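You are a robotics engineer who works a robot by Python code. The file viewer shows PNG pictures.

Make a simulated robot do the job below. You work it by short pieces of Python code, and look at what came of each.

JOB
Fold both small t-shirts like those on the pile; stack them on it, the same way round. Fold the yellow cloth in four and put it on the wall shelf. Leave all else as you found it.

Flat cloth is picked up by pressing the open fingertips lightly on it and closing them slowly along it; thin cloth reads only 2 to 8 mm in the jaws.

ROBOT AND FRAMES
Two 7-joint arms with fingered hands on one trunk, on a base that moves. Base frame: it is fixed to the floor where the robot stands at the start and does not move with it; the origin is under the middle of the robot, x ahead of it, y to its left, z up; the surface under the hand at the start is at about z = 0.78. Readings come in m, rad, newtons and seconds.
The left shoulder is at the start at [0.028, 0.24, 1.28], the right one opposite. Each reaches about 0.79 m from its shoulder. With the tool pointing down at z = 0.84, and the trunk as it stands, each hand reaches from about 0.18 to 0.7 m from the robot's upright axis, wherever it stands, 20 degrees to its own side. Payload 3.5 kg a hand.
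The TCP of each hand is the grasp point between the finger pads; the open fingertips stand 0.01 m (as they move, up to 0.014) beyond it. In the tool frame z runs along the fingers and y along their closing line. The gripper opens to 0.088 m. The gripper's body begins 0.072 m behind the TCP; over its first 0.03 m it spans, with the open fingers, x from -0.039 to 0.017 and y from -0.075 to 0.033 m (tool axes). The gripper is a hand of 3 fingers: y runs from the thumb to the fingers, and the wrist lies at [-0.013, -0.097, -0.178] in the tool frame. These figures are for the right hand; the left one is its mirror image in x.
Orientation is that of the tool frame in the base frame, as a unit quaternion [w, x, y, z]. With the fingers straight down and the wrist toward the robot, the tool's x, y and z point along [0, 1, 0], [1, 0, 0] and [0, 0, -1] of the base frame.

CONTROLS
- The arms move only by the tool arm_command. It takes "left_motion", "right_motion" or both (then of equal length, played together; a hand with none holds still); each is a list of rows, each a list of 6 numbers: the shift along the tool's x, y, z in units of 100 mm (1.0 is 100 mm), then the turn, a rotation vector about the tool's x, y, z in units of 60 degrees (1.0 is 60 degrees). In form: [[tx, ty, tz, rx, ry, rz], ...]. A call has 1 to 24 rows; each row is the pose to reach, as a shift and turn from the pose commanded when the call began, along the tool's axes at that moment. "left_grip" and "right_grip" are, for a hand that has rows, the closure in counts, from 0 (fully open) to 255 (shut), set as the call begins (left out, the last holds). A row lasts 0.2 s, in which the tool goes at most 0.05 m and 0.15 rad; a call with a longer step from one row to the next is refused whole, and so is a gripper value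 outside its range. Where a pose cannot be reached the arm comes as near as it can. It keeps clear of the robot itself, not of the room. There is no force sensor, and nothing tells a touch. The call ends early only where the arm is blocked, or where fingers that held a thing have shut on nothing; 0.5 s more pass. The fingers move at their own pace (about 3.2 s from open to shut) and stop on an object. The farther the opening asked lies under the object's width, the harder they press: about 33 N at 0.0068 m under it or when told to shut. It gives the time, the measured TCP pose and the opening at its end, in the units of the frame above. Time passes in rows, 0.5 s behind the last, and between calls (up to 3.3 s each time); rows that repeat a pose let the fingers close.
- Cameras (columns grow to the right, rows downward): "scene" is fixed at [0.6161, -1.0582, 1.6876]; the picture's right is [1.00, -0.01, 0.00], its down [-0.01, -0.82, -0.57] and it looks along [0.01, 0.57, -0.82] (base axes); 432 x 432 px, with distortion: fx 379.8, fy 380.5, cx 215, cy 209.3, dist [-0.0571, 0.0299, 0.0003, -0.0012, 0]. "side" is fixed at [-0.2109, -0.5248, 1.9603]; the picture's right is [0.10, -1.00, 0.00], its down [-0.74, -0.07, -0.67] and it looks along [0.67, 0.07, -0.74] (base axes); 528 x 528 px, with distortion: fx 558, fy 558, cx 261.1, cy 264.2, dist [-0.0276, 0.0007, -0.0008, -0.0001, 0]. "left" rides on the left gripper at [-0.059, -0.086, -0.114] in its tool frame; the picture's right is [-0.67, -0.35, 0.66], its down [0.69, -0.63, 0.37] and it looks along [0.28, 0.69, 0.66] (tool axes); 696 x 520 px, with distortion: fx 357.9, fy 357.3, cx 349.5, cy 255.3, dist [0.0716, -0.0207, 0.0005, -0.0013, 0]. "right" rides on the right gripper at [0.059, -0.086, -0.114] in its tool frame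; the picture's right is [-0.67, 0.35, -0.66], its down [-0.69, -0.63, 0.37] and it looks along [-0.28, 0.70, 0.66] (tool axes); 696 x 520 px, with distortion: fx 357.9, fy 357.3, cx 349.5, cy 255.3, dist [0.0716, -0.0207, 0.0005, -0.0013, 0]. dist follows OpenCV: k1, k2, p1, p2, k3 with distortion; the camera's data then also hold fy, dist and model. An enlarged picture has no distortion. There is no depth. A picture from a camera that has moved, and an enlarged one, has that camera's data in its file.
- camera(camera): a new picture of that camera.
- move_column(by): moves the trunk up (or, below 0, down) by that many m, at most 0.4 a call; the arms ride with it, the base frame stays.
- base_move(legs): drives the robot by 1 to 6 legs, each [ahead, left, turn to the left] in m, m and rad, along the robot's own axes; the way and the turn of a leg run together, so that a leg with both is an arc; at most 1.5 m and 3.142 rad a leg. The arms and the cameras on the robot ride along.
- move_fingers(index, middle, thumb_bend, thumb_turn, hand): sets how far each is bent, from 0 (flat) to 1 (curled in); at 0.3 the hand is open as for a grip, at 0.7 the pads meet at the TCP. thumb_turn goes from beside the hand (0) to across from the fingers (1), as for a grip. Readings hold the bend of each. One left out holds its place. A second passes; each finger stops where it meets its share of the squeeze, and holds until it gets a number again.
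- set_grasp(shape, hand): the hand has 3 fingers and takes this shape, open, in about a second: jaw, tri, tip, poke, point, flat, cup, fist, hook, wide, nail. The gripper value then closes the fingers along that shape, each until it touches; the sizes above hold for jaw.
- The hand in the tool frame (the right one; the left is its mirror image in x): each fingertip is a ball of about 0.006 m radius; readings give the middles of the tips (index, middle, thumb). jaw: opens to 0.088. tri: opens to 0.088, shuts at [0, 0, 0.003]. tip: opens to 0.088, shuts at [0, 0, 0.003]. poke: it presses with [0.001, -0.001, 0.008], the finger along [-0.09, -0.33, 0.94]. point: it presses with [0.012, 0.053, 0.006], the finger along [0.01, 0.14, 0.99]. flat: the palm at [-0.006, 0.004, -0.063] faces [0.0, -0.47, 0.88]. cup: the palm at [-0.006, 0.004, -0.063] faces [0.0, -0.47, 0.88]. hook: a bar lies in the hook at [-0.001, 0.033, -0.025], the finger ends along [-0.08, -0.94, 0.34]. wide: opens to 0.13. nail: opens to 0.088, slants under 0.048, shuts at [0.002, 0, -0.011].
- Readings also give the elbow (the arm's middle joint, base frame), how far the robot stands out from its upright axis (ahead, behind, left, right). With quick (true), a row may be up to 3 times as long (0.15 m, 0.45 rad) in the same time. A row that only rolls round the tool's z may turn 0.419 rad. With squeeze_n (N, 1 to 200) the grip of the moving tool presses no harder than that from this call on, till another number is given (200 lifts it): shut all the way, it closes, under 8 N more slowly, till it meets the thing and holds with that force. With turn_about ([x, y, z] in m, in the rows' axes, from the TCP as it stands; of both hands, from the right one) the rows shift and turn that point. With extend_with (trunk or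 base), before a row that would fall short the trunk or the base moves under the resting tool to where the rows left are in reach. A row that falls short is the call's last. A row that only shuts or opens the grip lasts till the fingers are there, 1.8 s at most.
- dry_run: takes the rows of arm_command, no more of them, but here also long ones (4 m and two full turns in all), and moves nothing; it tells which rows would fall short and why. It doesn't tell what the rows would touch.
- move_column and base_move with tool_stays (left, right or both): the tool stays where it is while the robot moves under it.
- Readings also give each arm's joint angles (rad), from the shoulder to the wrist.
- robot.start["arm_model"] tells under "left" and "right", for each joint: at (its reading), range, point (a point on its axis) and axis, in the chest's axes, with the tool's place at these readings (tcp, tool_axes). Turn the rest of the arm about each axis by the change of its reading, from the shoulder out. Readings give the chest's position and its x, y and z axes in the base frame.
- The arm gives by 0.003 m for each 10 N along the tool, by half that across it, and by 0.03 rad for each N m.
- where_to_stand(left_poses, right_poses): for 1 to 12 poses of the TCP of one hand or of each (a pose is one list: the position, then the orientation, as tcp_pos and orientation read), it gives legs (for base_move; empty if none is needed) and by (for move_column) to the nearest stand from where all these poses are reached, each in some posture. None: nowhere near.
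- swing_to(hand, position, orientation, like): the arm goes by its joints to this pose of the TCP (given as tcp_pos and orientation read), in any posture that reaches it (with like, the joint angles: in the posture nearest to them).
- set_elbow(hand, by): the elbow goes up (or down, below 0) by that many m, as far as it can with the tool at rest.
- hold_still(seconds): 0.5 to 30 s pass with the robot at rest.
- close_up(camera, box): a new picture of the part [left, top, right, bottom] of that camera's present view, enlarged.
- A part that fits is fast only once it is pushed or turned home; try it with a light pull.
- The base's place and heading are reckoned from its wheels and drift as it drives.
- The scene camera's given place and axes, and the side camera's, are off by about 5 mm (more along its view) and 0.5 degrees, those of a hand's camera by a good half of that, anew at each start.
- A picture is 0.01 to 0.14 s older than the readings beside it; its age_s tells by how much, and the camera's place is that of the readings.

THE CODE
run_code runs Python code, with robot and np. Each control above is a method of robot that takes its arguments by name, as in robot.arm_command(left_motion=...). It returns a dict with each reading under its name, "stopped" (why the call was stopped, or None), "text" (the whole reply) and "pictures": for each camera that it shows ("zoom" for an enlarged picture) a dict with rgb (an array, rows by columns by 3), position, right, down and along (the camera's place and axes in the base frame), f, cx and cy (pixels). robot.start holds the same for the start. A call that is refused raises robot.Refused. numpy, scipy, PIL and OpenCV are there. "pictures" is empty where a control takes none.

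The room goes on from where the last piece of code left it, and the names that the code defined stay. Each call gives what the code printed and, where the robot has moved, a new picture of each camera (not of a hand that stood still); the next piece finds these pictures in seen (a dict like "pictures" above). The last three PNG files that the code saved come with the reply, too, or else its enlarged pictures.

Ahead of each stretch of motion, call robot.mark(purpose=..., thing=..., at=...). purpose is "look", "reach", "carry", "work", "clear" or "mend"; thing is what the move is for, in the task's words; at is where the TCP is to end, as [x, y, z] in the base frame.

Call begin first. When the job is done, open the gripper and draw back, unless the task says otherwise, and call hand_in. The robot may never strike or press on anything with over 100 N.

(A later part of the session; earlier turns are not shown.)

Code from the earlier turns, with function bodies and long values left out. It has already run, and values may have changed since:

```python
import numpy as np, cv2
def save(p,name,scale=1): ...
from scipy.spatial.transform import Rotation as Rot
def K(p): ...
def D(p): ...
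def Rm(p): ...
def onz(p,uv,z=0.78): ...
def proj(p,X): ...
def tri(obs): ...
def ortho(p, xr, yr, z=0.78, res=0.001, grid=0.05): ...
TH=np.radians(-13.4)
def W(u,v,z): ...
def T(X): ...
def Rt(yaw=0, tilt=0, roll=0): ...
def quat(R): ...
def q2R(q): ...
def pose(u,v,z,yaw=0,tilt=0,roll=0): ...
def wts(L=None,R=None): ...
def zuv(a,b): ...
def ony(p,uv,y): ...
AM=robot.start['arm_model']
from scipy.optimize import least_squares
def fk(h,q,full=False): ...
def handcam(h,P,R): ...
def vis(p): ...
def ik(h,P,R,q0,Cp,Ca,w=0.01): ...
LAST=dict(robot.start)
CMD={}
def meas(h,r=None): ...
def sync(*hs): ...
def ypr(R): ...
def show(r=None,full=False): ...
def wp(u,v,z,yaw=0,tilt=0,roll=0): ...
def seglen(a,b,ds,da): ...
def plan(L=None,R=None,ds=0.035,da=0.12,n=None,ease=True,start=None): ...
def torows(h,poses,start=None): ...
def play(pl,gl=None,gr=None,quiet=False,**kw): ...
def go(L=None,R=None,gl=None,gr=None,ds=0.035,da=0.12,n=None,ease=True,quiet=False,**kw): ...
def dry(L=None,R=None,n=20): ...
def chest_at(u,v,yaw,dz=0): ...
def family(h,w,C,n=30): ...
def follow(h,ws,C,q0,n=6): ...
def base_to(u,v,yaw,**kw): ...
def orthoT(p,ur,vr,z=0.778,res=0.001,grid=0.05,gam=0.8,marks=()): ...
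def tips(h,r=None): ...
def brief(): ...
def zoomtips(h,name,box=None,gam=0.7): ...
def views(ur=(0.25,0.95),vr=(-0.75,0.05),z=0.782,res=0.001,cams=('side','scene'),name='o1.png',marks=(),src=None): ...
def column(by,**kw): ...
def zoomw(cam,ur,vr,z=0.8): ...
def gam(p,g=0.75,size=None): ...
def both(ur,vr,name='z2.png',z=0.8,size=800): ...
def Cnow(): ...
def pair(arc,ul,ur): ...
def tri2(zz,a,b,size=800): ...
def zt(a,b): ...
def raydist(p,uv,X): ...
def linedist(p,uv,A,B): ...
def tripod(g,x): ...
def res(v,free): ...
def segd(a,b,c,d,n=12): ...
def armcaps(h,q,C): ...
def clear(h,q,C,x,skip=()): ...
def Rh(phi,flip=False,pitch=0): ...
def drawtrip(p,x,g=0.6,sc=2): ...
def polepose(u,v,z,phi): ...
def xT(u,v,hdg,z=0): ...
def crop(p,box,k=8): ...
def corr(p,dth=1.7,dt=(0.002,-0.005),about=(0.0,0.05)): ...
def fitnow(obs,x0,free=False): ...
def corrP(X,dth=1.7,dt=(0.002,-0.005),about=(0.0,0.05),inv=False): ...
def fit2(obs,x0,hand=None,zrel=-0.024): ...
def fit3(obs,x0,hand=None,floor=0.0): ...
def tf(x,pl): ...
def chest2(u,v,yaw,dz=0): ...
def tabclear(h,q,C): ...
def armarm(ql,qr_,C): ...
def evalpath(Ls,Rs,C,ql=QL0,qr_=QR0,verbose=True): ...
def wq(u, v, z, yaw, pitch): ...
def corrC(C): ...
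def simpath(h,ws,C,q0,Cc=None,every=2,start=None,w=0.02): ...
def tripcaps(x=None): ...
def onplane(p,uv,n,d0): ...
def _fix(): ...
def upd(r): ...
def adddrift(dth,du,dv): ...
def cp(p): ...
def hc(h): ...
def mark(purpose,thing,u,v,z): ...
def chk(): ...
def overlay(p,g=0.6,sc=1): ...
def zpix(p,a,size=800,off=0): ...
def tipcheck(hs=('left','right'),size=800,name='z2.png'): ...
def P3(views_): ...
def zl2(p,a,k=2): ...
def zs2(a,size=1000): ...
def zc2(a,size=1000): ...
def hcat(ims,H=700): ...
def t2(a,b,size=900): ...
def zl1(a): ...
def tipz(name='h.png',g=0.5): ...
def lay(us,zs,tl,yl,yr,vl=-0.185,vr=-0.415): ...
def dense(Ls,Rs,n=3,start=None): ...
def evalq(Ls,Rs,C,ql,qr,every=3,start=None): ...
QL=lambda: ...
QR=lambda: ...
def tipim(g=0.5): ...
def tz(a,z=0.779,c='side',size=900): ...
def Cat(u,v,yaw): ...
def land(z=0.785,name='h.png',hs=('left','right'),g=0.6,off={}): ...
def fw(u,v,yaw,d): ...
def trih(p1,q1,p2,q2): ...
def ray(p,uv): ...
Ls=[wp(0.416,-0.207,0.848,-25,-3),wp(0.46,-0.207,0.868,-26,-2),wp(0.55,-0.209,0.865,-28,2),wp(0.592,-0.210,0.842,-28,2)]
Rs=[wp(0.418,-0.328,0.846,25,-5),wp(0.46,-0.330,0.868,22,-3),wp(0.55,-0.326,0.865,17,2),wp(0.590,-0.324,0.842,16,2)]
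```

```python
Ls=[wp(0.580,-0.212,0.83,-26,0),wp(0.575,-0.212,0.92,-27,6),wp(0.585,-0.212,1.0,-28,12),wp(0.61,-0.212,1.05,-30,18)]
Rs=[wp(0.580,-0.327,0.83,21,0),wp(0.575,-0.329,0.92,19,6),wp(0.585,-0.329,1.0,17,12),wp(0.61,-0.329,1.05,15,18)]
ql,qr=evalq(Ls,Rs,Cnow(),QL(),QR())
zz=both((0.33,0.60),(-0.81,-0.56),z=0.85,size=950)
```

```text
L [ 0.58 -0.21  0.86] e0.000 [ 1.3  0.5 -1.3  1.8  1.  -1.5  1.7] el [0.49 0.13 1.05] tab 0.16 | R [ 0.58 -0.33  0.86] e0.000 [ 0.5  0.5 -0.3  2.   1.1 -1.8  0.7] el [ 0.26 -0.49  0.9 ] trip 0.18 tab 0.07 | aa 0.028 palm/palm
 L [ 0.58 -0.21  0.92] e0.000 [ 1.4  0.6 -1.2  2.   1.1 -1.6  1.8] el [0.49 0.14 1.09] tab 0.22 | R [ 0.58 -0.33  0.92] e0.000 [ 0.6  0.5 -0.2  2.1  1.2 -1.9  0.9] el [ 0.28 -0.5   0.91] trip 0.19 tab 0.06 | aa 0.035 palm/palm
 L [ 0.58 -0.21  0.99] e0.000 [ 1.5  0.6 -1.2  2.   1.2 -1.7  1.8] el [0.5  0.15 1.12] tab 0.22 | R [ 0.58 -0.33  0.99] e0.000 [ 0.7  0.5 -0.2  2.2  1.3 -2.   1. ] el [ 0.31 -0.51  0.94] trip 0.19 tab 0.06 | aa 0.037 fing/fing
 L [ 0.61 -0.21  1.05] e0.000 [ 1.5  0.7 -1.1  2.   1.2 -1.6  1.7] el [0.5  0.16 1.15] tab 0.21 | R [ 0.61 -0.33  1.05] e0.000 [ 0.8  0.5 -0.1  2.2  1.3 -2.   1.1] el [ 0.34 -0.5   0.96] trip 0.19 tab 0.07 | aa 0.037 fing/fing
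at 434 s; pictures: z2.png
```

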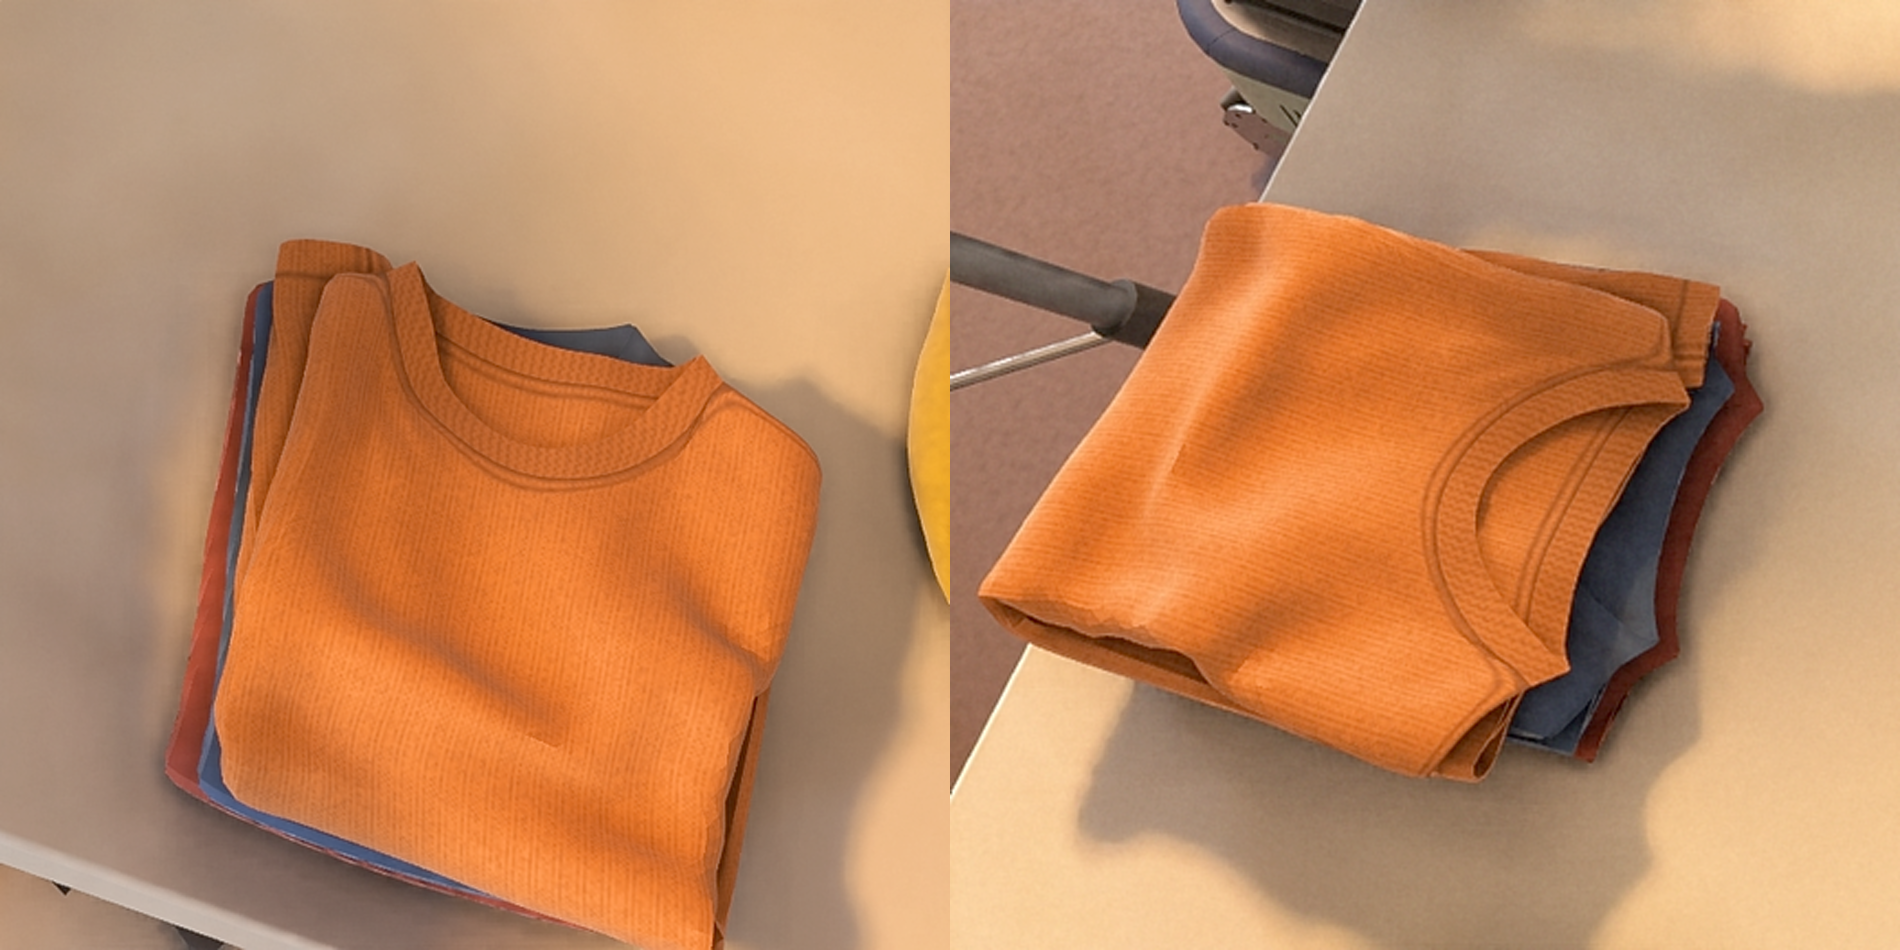

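```python
for nm,a,b in [('neck tip L',(415,262),(1690,402)),('neck tip R',(700,356),(1568,672)),('neck front',(545,485),(1425,525)),('shoulder L',(335,277),(1665,315)),('hem L',(283,243),(1720,288)),('fold L',(230,790),(1222,208)),('crease',(555,745),(1175,475)),('shoulder R',(818,470),(1435,775))]: print(nm,t2(a,b,950))
mark('carry','green t-shirt',0.375,-0.68,0.885)
r=go(Ls,Rs,ds=0.03); brief(); chk()
zz=both((0.48,0.72),(-0.39,-0.15),z=0.95,size=950)
```

```text
neck tip L ([0.564, -0.642, 0.833], 0.0009)
neck tip R ([0.558, -0.748, 0.837], 0.0005)
neck front ([0.487, -0.706, 0.839], 0.0044)
shoulder L ([0.544, -0.614, 0.841], 0.0016)
hem L ([0.558, -0.594, 0.829], 0.0009)
fold L ([0.35, -0.613, 0.841], 0.0047)
crease ([0.392, -0.716, 0.854], 0.0001)
shoulder R ([0.527, -0.792, 0.84], 0.0011)
t 436.7 stopped: None
  left uvz [ 0.61   -0.2129  1.0503] ypr [-30.1  17.9  -0.2] w 0.0 cmd-meas [ 0.      0.0009 -0.0003] elbow [0.5  0.16 1.15] q [1.53, 0.71, -1.07, 2.01, 1.18, -1.62, 1.7]
  right uvz [ 0.6094 -0.3286  1.0502] ypr [15.  18.1  0.1] w 0.0011 cmd-meas [ 0.0006 -0.0004 -0.0002] elbow [ 0.35 -0.5   0.96] q [0.84, 0.51, -0.13, 2.16, 1.28, -2.08, 1.07]
  base [ 0.101 -0.128] -6.1 chest [ 0.118 -0.131  1.146] out [0.56, 0.25, 0.38, 0.42] trunk [-0.223, 0.232]
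l z 1.0503 d 0.0003 w 0.0000 tips [[-0.0004, 0.0034], [0.0002, 0.0039], [-0.0166, 0.003]] | r z 1.0502 d 0.0002 w 0.0011 tips [[-0.0001, 0.003], [0.0012, 0.0048], [-0.0174, 0.0028]]
trip R (np.float64(0.19), 'upper5') L (np.float64(0.591), 'cam5') tab 0.215 0.075 aa (np.float64(0.03677045911326874), 'fing/fing')
at 438 s; pictures: scene, right, left, side, z2.png
```

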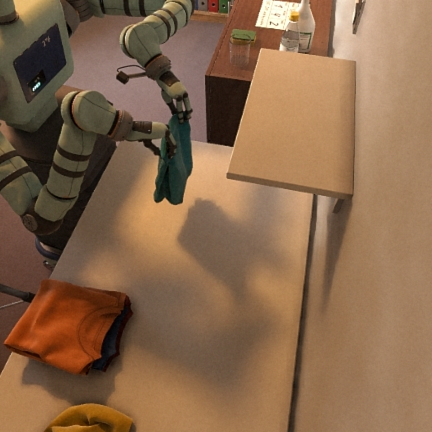

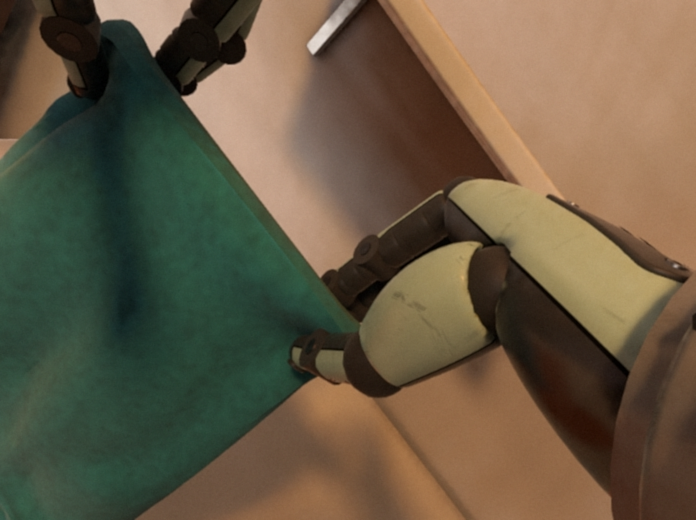

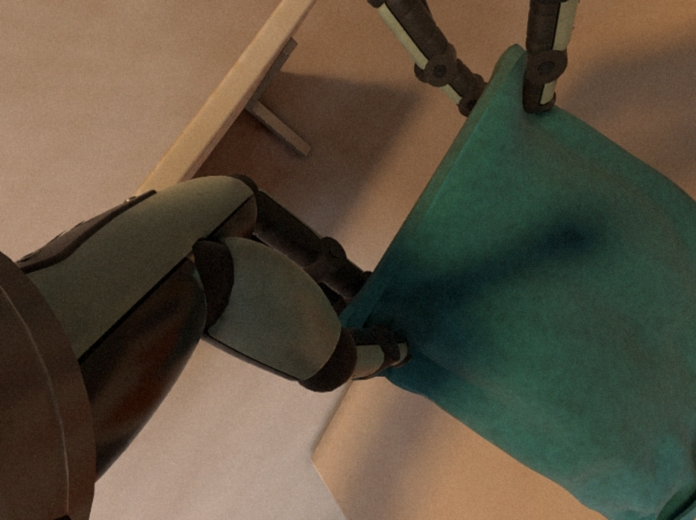

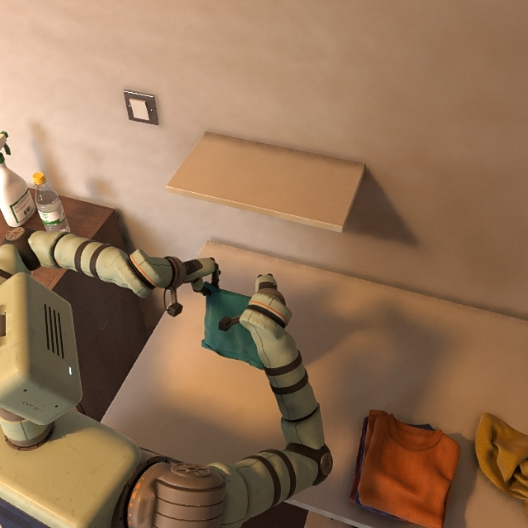

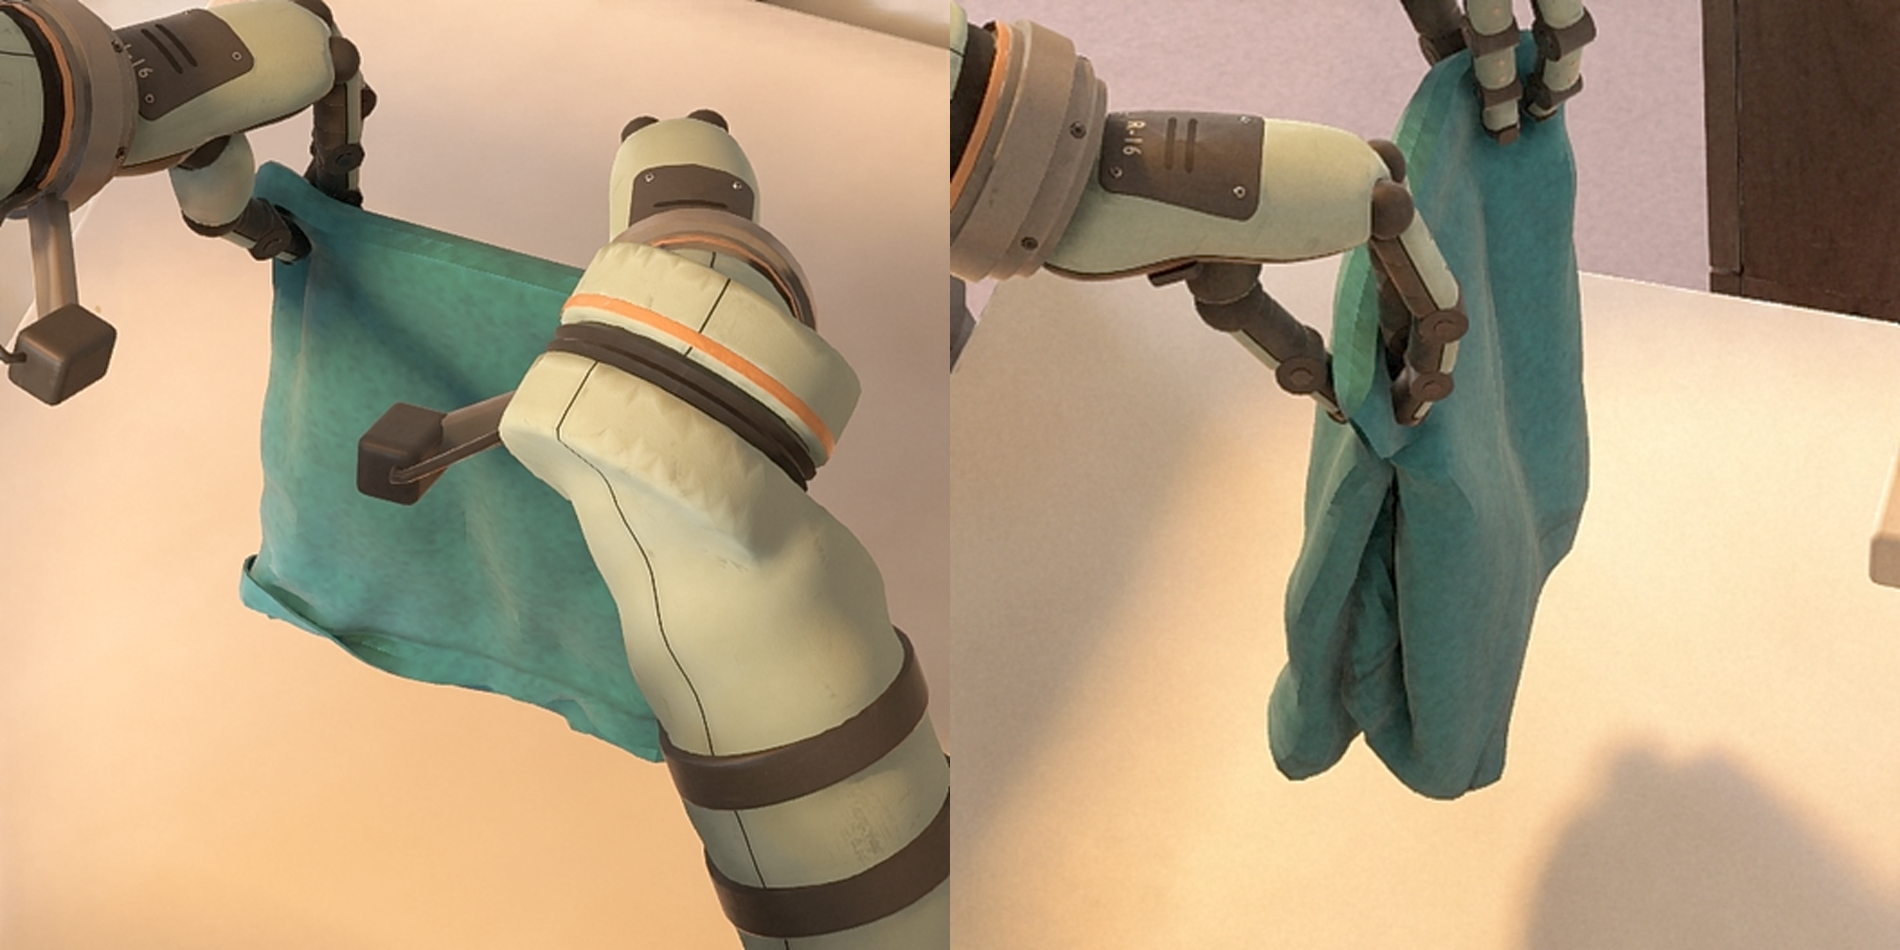

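```python
print('hem bottom R',t2((660,762),(1290,778),950))
def ride(u,v,yaw):
    x,y,h=LAST['robot x, y, heading']; Rz=Rot.from_euler('z',TH+np.radians(yaw)-h).as_matrix()
    return {k:(Rz@(CMD[k][0]-[x,y,0])+W(u,v,0),Rz@CMD[k][1]) for k in CMD}
for f in (0.5,0.75,1):
    b=(0.101-0.021*f,-0.128+0.008*f,-6-30*f); print(b,clear('right',QR(),Cat(*b),None))
C2=Cat(0.08,-0.12,-36); st=ride(0.08,-0.12,-36); print([ (T(st[k][0]).round(3),ypr(st[k][1]).round(0)) for k in st])
zs=np.array([1.05,1.045,1.01,0.99,0.98,0.955,0.91,0.875,0.845])+np.array([0,0.01,0.02,0.02,0.02,0.02,0.02,0.022,0.023])
us=[0.575,0.62,0.615,0.595,0.54,0.47,0.41,0.385,0.373]
tl=[30,40,40,38,34,28,22,19,19]
Ls=[wp(0.585,-0.53,zs[0],-52,30)]+[wp(u_-0.003,-0.626,z_,-48-12*(0.62-u_)/0.25,t_) for u_,z_,t_ in zip(us[1:],zs[1:],tl[1:])]
Rs=[wp(0.565,-0.645,zs[0],-12,30)]+[wp(u_+0.004,-0.742,z_,-10,t_) for u_,z_,t_ in zip(us[1:],zs[1:],tl[1:])]
_=evalq(Ls,Rs,C2,QL(),QR(),start=st)
```

```text
hem bottom R ([0.557, -0.342, 0.866], 0.0014)
(0.09050000000000001, -0.124, -21.0) (np.float64(0.139), 'upper5')
(0.08525, -0.122, -28.5) (np.float64(0.121), 'upper5')
(0.08, -0.12, -36) (np.float64(0.094), 'fore0')
[(array([ 0.479, -0.447,  1.05 ]), array([-60.,  18.,   0.])), (array([ 0.42 , -0.548,  1.05 ]), array([-15.,  18.,   0.]))]
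 L [ 0.52 -0.48  1.05] e0.000 [ 1.5  0.7 -1.1  1.8  1.  -1.5  1.6] el [ 0.56 -0.08  1.13] tab 0.14 | R [ 0.48 -0.59  1.05] e0.000 [ 0.9  0.5 -0.1  1.9  1.1 -1.7  0.8] el [ 0.12 -0.56  0.97] trip 0.11 tab 0.18 | aa 0.035 fing/fing
 L [ 0.56 -0.51  1.05] e0.000 [ 1.5  0.6 -1.1  1.7  0.9 -1.4  1.6] el [ 0.56 -0.1   1.13] tab 0.15 | R [ 0.53 -0.62  1.05] e0.000 [ 1.   0.4 -0.1  1.6  1.  -1.4  0.5] el [ 0.15 -0.56  0.98] trip 0.11 tab 0.16 | aa 0.036 fing/fing
 L [ 0.59 -0.56  1.05] e0.000 [ 1.5  0.5 -1.1  1.4  0.7 -1.2  1.6] el [ 0.54 -0.13  1.12] tab 0.17 | R [ 0.58 -0.67  1.05] e0.000 [ 1.1  0.4 -0.1  1.3  1.  -1.1  0.2] el [ 0.17 -0.56  1.01] trip 0.11 tab 0.15 | aa 0.036 fing/fing
 L [ 0.61 -0.62  1.05] e0.000 [ 1.6  0.3 -1.2  1.   0.5 -1.   1.6] el [ 0.5  -0.18  1.13] tab 0.20 | R [ 0.62 -0.73  1.05] e0.000 [ 1.2  0.4 -0.1  0.9  1.2 -0.8 -0.3] el [ 0.2  -0.57  1.05] trip 0.11 tab 0.16 | aa 0.035 fing/fing
 L [ 0.59 -0.63  1.01] e0.000 [ 1.6  0.2 -1.2  1.   0.4 -1.   1.6] el [ 0.49 -0.19  1.1 ] tab 0.16 | R [ 0.6  -0.74  1.01] e0.000 [ 1.1  0.4 -0.   0.9  1.2 -0.8 -0.4] el [ 0.18 -0.57  1.03] trip 0.10 tab 0.14 | aa 0.035 fing/fing
 L [ 0.52 -0.63  0.99] e0.000 [ 1.5  0.2 -1.2  1.1  0.5 -1.2  1.6] el [ 0.48 -0.2   1.1 ] tab 0.15 | R [ 0.53 -0.74  0.99] e0.000 [ 0.9  0.5 -0.   1.2  1.2 -1.  -0.1] el [ 0.12 -0.58  0.99] trip 0.10 tab 0.14 | aa 0.035 fing/fing
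 L [ 0.46 -0.63  0.97] e0.000 [ 1.5  0.1 -1.2  1.2  0.6 -1.3  1.6] el [ 0.46 -0.21  1.09] tab 0.14 | R [ 0.47 -0.74  0.97] e0.000 [ 0.8  0.6 -0.   1.4  1.3 -1.1 -0. ] el [ 0.07 -0.59  0.97] trip 0.06 tab 0.14 | aa 0.036 fing/fing
 L [ 0.4  -0.63  0.93] e0.000 [ 1.5  0.  -1.2  1.2  0.6 -1.3  1.6] el [ 0.44 -0.22  1.07] tab 0.13 | R [ 0.41 -0.74  0.93] e0.000 [ 0.6  0.7  0.   1.5  1.3 -1.2  0. ] el [ 0.03 -0.59  0.96] trip 0.02 tab 0.11 | aa 0.036 fing/fing
 L [ 0.37 -0.63  0.87] e0.000 [ 1.4 -0.1 -1.3  1.   0.6 -1.2  1.7] el [ 0.41 -0.23  1.05] tab 0.10 | R [ 0.38 -0.74  0.87] e0.000 [ 0.5  0.7  0.   1.5  1.3 -1.1 -0.1] el [-0.   -0.57  0.94] trip 0.01 tab 0.09 | aa 0.035 palm/cam
at 438 s; pictures: none, as the robot has not moved
```

```python
Cn=Cnow()
def ikq2(h,w,C,q0,q2):
    Pc=C[1].T@(w[0]-C[0]); Rc=C[1].T@w[1]; lo_,hi_=np.array(AM[h]['range']).T
    def f(q):
        p,r=fk(h,q); return np.r_[p-Pc,0.2*Rot.from_matrix(r@Rc.T).as_rotvec(),0.1*(q[1]-q2)]
    o=least_squares(f,np.clip(q0,lo_+1e-3,hi_-1e-3),bounds=(lo_,hi_)); p,r,pts=fk(h,o.x,True); return o.x,np.linalg.norm(o.fun),pts@C[1].T+C[0]
for q2 in (0.4,0.3,0.2,0.1,0.0,-0.1):
    q,e,pp=ikq2('right',CMD['right'],Cn,QR(),q2); 
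    qq=q.copy(); a_,b_=dense(Ls,Rs,start=st); mins=[]
    for w in b_:
        qq,e2,p2=ik('right',*w,qq,*C2,w=0.02); mins.append(clear('right',qq,C2,None)[0])
    print(q2,q.round(2),'el',T(pp[3]).round(3),'tab %.3f'%tabclear('right',q,Cn),'min trip',min(mins),'end',qq.round(2),T(p2[3]).round(2))
```

```text
0.4 [ 0.83  0.4  -0.06  2.16  1.26 -2.16  1.01] el [ 0.349 -0.475  0.947] tab 0.087 min trip 0.019 end [ 0.52  0.61  0.1   1.52  1.32 -1.22 -0.12] [ 0.01 -0.56  0.93]
0.3 [ 0.82  0.3   0.    2.16  1.24 -2.23  0.97] el [ 0.351 -0.449  0.938] tab 0.097 min trip 0.029 end [ 0.53  0.55  0.16  1.52  1.3  -1.28 -0.14] [ 0.02 -0.55  0.92]
0.2 [ 0.83  0.2   0.06  2.16  1.21 -2.3   0.91] el [ 0.353 -0.421  0.931] tab 0.090 min trip 0.038 end [ 0.53  0.5   0.22  1.52  1.28 -1.34 -0.16] [ 0.03 -0.54  0.91]
0.1 [ 0.84  0.1   0.12  2.16  1.18 -2.36  0.85] el [ 0.354 -0.393  0.927] tab 0.086 min trip 0.047 end [ 0.55  0.45  0.27  1.52  1.26 -1.39 -0.18] [ 0.04 -0.54  0.91]
0.0 [ 0.85  0.    0.19  2.16  1.13 -2.41  0.78] el [ 0.355 -0.364  0.927] tab 0.086 min trip 0.057 end [ 0.56  0.4   0.33  1.52  1.24 -1.44 -0.2 ] [ 0.05 -0.53  0.9 ]
-0.1 [ 0.87 -0.1   0.25  2.16  1.07 -2.45  0.69] el [ 0.355 -0.335  0.93 ] tab 0.089 min trip 0.063 end [ 0.58  0.35  0.39  1.52  1.22 -1.49 -0.22] [ 0.06 -0.52  0.9 ]
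at 438 s; pictures: none, as the robot has not moved
```

```python
q0r,e,pp=ikq2('right',CMD['right'],Cn,QR(),0.08)
for b in [(0.08,-0.12,-36),(0.10,-0.125,-30),(0.10,-0.11,-32),(0.09,-0.10,-34),(0.10,-0.14,-28)]:
    C2=Cat(*b); st=ride(*b); a_,b_=dense(Ls,Rs,start=st); qq=q0r.copy(); ql=QL(); mins=[];es=[];q4=[];q2=[]
    for wl,w in zip(a_,b_):
        qq,e2,p2=ik('right',*w,qq,*C2,w=0.02); mins.append(clear('right',qq,C2,None)[0]); ql,e1,p1=ik('left',*wl,ql,*C2,w=0.02); es.append(max(e1,e2)); q4.append(ql[3]); q2.append(ql[1])
    print(b,'min trip',min(mins),clear('right',qq,C2,None),'e',round(max(es),4),'L q4 min',round(min(q4),2),'L q2 min',round(min(q2),2),'end R',qq.round(2),T(p2[3]).round(2),'L el',T(p1[3]).round(2))
print([ (T(a).round(2),T(b).round(2)) for a,b,r_ in tripcaps()])
```

```text
(0.08, -0.12, -36) min trip 0.049 (np.float64(0.049), 'fore0') e 0.0 L q4 min 0.96 L q2 min -0.1 end R [ 0.55  0.44  0.29  1.52  1.26 -1.4  -0.18] [ 0.04 -0.53  0.91] L el [ 0.41 -0.23  1.05]
(0.1, -0.125, -30) min trip 0.055 (np.float64(0.055), 'fore0') e 0.0 L q4 min 0.83 L q2 min -0.26 end R [ 0.39  0.45  0.46  1.68  1.32 -1.49 -0.15] [ 0.05 -0.53  0.89] L el [ 0.4  -0.22  1.05]
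(0.1, -0.11, -32) min trip 0.063 (np.float64(0.063), 'fore6') e 0.0 L q4 min 0.77 L q2 min -0.28 end R [ 0.46  0.46  0.44  1.59  1.32 -1.48 -0.2 ] [ 0.06 -0.52  0.9 ] L el [ 0.39 -0.22  1.06]
(0.09, -0.1, -34) min trip 0.063 (np.float64(0.063), 'fore6') e 0.0 L q4 min 0.71 L q2 min -0.25 end R [ 0.54  0.46  0.39  1.49  1.3  -1.44 -0.24] [ 0.06 -0.52  0.91] L el [ 0.38 -0.22  1.06]
(0.1, -0.14, -28) min trip 0.045 (np.float64(0.046), 'upper0') e 0.0 L q4 min 0.89 L q2 min -0.25 end R [ 0.33  0.44  0.49  1.76  1.31 -1.5  -0.11] [ 0.05 -0.54  0.88] L el [ 0.4  -0.22  1.05]
[(array([ 0.27, -0.47,  0.01]), array([-0.06, -0.66,  1.  ])), (array([-0.09, -1.1 ,  0.01]), array([-0.09, -0.71,  1.  ])), (array([-0.45, -0.47,  0.01]), array([-0.12, -0.66,  1.  ])), (array([-0.09, -0.68,  0.44]), array([-0.09, -0.68,  1.15])), (array([-0.09, -0.68,  0.99]), array([-0.09, -0.68,  1.09])), (array([-0.09, -0.76,  1.21]), array([-0.09, -0.57,  1.21])), (array([-0.09, -0.68,  1.1 ]), array([ 0.13, -0.82,  1.05]))]
at 438 s; pictures: none, as the robot has not moved
```

```python
r=upd(robot.set_elbow(hand='right',by=-0.033)); show(); chk()
q=QR(); print('pred',clear('right',q,Cat(0.093,-0.115,-33),None))
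if q[1]<0.35:
    r=base_to(0.093,-0.115,-33); chk(); brief()
    zz=tipcheck(size=900)
```

```text
t 439.4 stopped: None
  left uvz [ 0.6099 -0.2128  1.0495] ypr [-30.1  17.8   0. ] w 0.0 cmd-meas [0.0001 0.0008 0.0005] elbow [0.5  0.16 1.15] q [1.53, 0.71, -1.08, 2.01, 1.18, -1.62, 1.7]
  right uvz [ 0.6096 -0.3289  1.0498] ypr [15.1 18.1  0.1] w 0.0011 cmd-meas [ 0.0004 -0.0001  0.0002] elbow [ 0.35 -0.42  0.93] q [0.83, 0.19, 0.06, 2.16, 1.21, -2.31, 0.92]
  base [ 0.101 -0.128] -6.1 chest [ 0.117 -0.131  1.146] out [0.56, 0.25, 0.38, 0.32] trunk [-0.223, 0.232]
trip R (np.float64(0.19), 'upper5') L (np.float64(0.591), 'cam5') tab 0.215 0.090 aa (np.float64(0.03599422904911798), 'fing/fing')
pred (np.float64(0.128), 'upper5')
t 441.2 stopped: None
  left uvz [ 0.5062 -0.4234  1.0496] ypr [-57.3  17.9  -0.1] w 0.0 cmd-meas [0. 0. 0.] elbow [ 0.57 -0.04  1.15] q [1.53, 0.71, -1.07, 2.01, 1.18, -1.62, 1.7]
  right uvz [ 0.4526 -0.5265  1.0499] ypr [-12.2  18.1   0. ] w 0.0011 cmd-meas [0. 0. 0.] elbow [ 0.18 -0.49  0.93] q [0.83, 0.19, 0.06, 2.16, 1.21, -2.31, 0.92]
  base [ 0.091 -0.118] -33.6 chest [ 0.106 -0.125  1.146] out [0.56, 0.26, 0.38, 0.32] trunk [-0.223, 0.231]
trip R (np.float64(0.128), 'upper5') L (np.float64(0.445), 'cam5') tab 0.128 0.149 aa (np.float64(0.03611859840523946), 'fing/fing')
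l z 1.0496 d 0.0000 w 0.0000 tips [[-0.0004, 0.0034], [0.0002, 0.0039], [-0.0159, 0.0025]] | r z 1.0499 d 0.0000 w 0.0011 tips [[-0.0001, 0.003], [0.0012, 0.0048], [-0.0177, 0.0028]]
at 442 s; pictures: scene, right, left, side, z2.png
```

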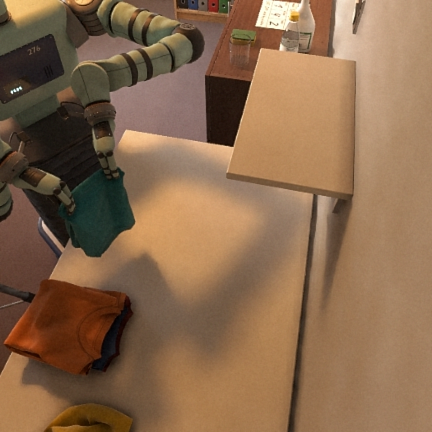

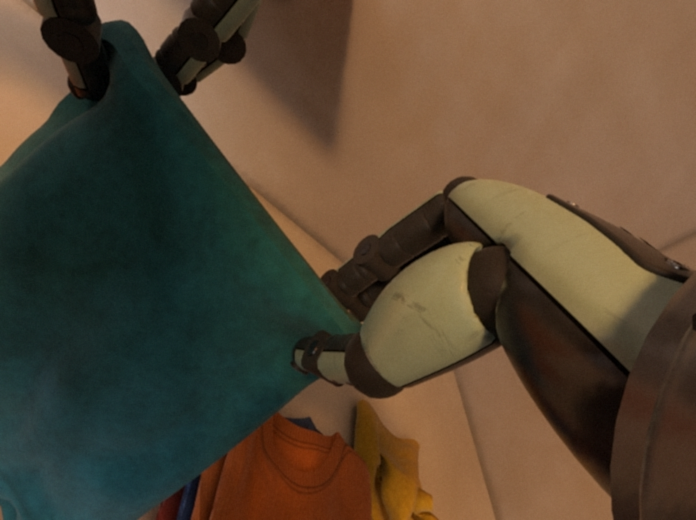

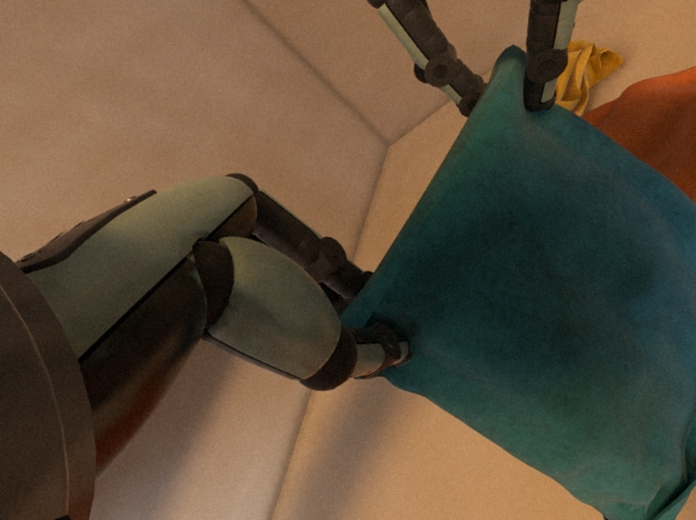

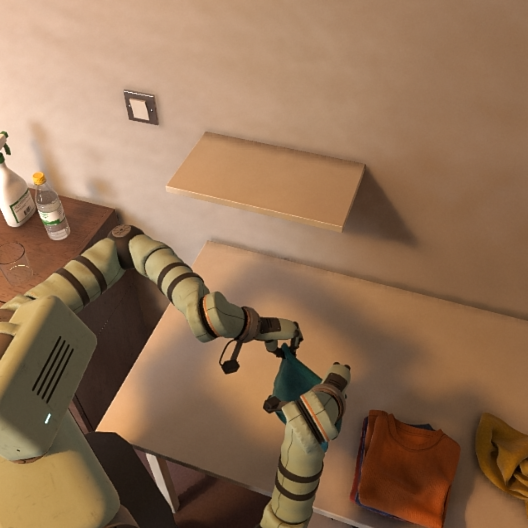

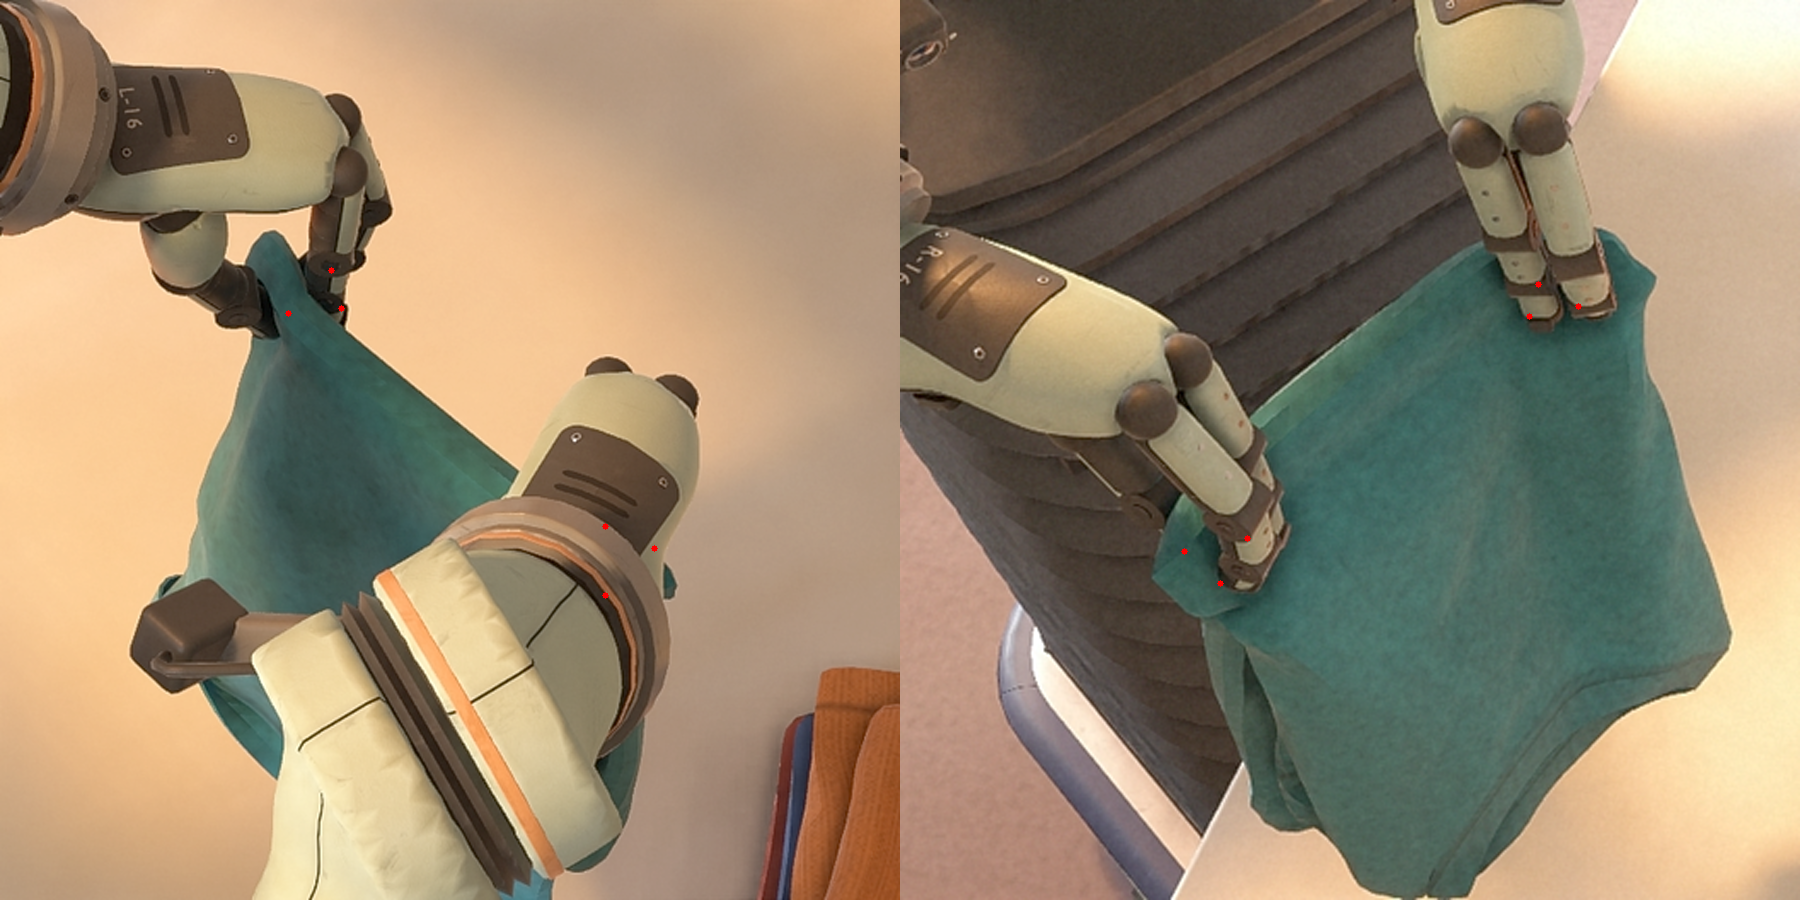

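```python
Ls=[wp(0.60,-0.52,1.06,-53,28),wp(0.632,-0.622,1.045,-48,38)]
Rs=[wp(0.578,-0.634,1.06,-11,28),wp(0.640,-0.738,1.045,-10,38)]
_=evalq(Ls,Rs,Cnow(),QL(),QR())
r=go(Ls,Rs,ds=0.025); brief(); chk()
zz=both((0.46,0.72),(-0.81,-0.55),z=0.92,size=950)
```

```text
L [ 0.59 -0.51  1.06] e0.000 [ 1.6  0.5 -1.1  1.6  0.9 -1.3  1.5] el [ 0.56 -0.09  1.14] tab 0.14 | R [ 0.56 -0.62  1.06] e0.000 [ 1.   0.3  0.1  1.6  0.9 -1.6  0.4] el [ 0.2  -0.52  0.97] trip 0.13 tab 0.13 | aa 0.036 fing/fing
 L [ 0.63 -0.62  1.04] e0.000 [ 1.7  0.1 -1.2  0.8  0.5 -0.9  1.5] el [ 0.48 -0.19  1.13] tab 0.19 | R [ 0.64 -0.74  1.04] e0.000 [ 1.2  0.4  0.2  0.8  1.1 -0.9 -0.4] el [ 0.23 -0.55  1.05] trip 0.12 tab 0.15 | aa 0.035 fing/fing
t 445.7 stopped: None
  left uvz [ 0.6325 -0.6236  1.0453] ypr [-48.   38.    0.4] w 0.0 cmd-meas [-0.0005  0.0016 -0.0003] elbow [ 0.48 -0.19  1.13] q [1.64, 0.14, -1.14, 0.8, 0.45, -0.9, 1.49]
  right uvz [ 0.6407 -0.7396  1.0446] ypr [-10.   38.2   0.2] w 0.0011 cmd-meas [-0.0007  0.0016  0.0004] elbow [ 0.23 -0.55  1.06] q [1.24, 0.39, 0.14, 0.8, 1.1, -0.88, -0.39]
  base [ 0.091 -0.118] -33.6 chest [ 0.106 -0.126  1.147] out [0.82, 0.26, 0.31, 0.36] trunk [-0.223, 0.231]
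l z 1.0453 d 0.0003 w 0.0000 tips [[0.002, 0.0037], [0.0006, 0.0039], [-0.0149, 0.0031]] | r z 1.0446 d -0.0004 w 0.0011 tips [[-0.0001, 0.003], [0.0022, 0.0051], [-0.0159, 0.0038]]
trip R (np.float64(0.124), 'upper5') L (np.float64(0.409), 'cam6') tab 0.190 0.152 aa (np.float64(0.034717335148635904), 'fing/fing')
at 447 s; pictures: scene, right, left, side, z2.png
```

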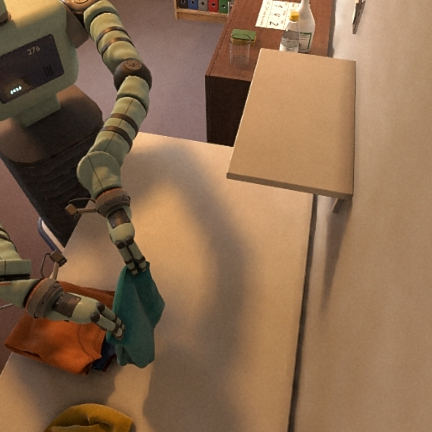

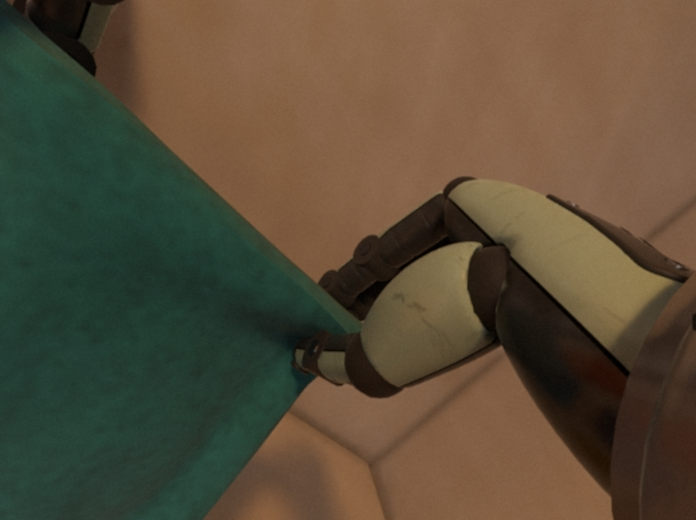

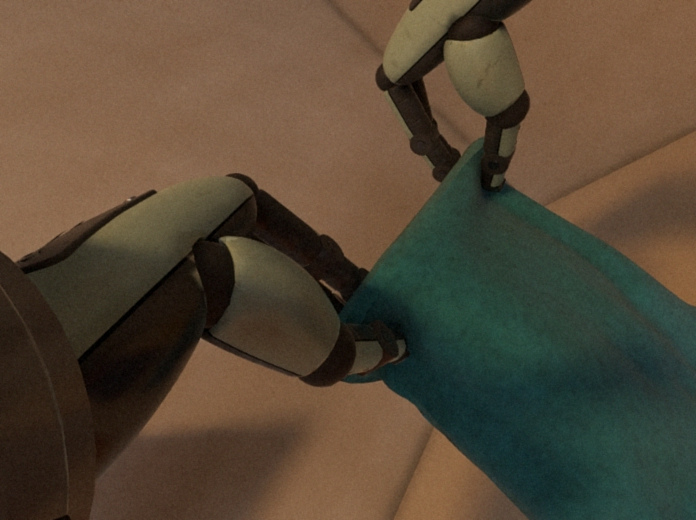

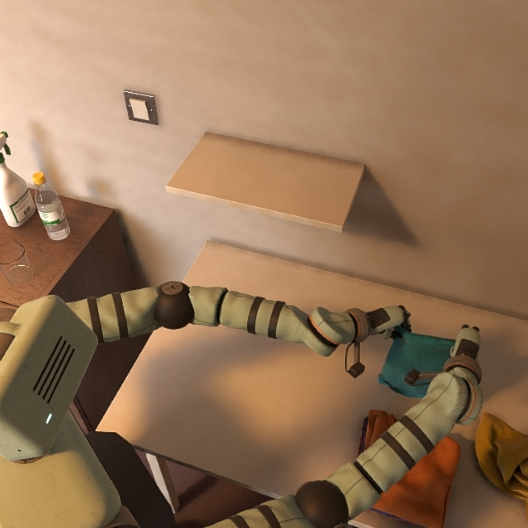

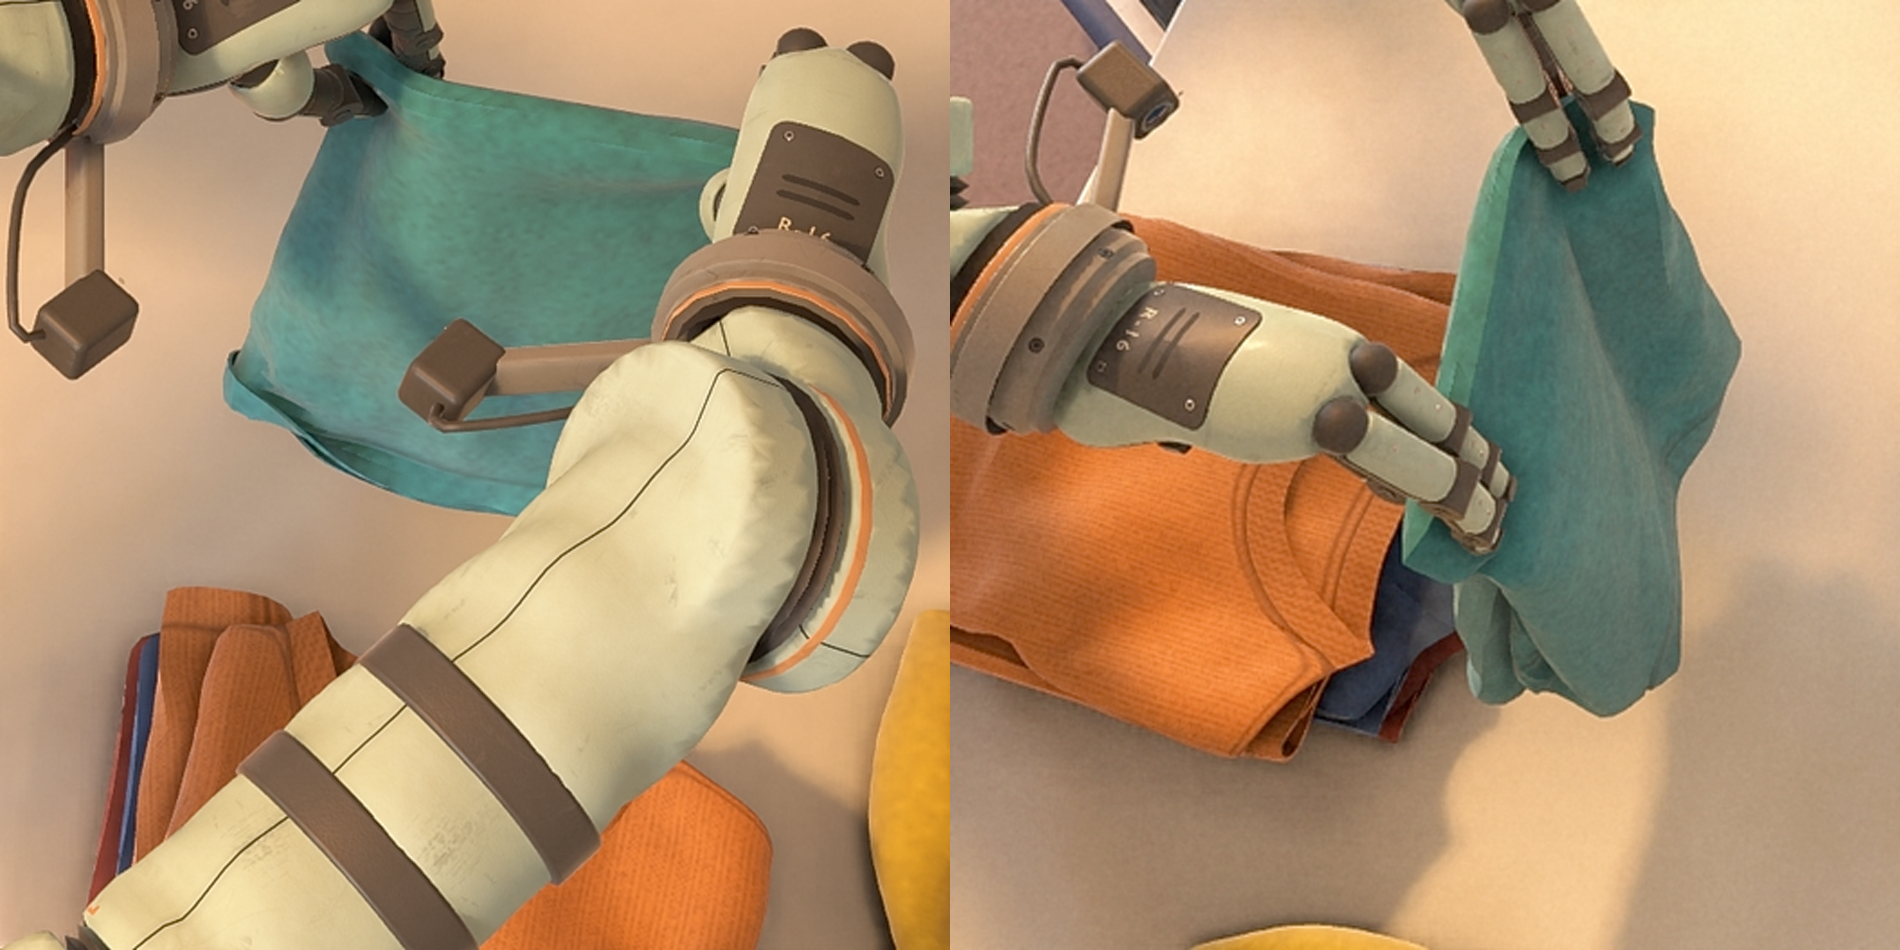

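```python
us=[0.628,0.60,0.54,0.47]; zs=[1.008,0.996,0.988,0.966]; tl=[40,38,34,28]
Ls=[wp(u_-0.004,-0.623-0.012*(0.63-u_)/0.26,z_,-48-10*(0.63-u_)/0.26,t_) for u_,z_,t_ in zip(us,zs,tl)]
Rs=[wp(u_+0.004,-0.739-0.012*(0.63-u_)/0.26,z_,-11,t_) for u_,z_,t_ in zip(us,zs,tl)]
r=go(Ls,Rs,ds=0.022); brief(); chk()
zz=both((0.40,0.66),(-0.81,-0.55),z=0.88,size=950)
```

```text
t 449.7 stopped: None
  left uvz [ 0.4657 -0.6319  0.9653] ypr [-53.9  27.9   0.1] w 0.0 cmd-meas [0.0003 0.0015 0.0007] elbow [ 0.44 -0.21  1.08] q [1.53, -0.02, -1.15, 1.05, 0.54, -1.23, 1.61]
  right uvz [ 0.4735 -0.7465  0.966 ] ypr [-11.   28.   -0.1] w 0.0011 cmd-meas [0.0005 0.0001 0.    ] elbow [ 0.1  -0.56  0.95] q [0.74, 0.52, 0.22, 1.47, 1.22, -1.28, -0.06]
  base [ 0.091 -0.118] -33.6 chest [ 0.105 -0.127  1.146] out [0.69, 0.26, 0.31, 0.44] trunk [-0.223, 0.231]
l z 0.9653 d -0.0007 w 0.0000 tips [[0.002, 0.0037], [-0.0009, 0.004], [-0.0149, 0.0031]] | r z 0.9660 d 0.0000 w 0.0011 tips [[-0.0009, 0.0019], [0.0022, 0.0051], [-0.0172, 0.0028]]
trip R (np.float64(0.089), 'upper0') L (np.float64(0.295), 'cam6') tab 0.138 0.134 aa (np.float64(0.03474958248950725), 'fing/fing')
at 450 s; pictures: scene, right, left, side, z2.png
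```

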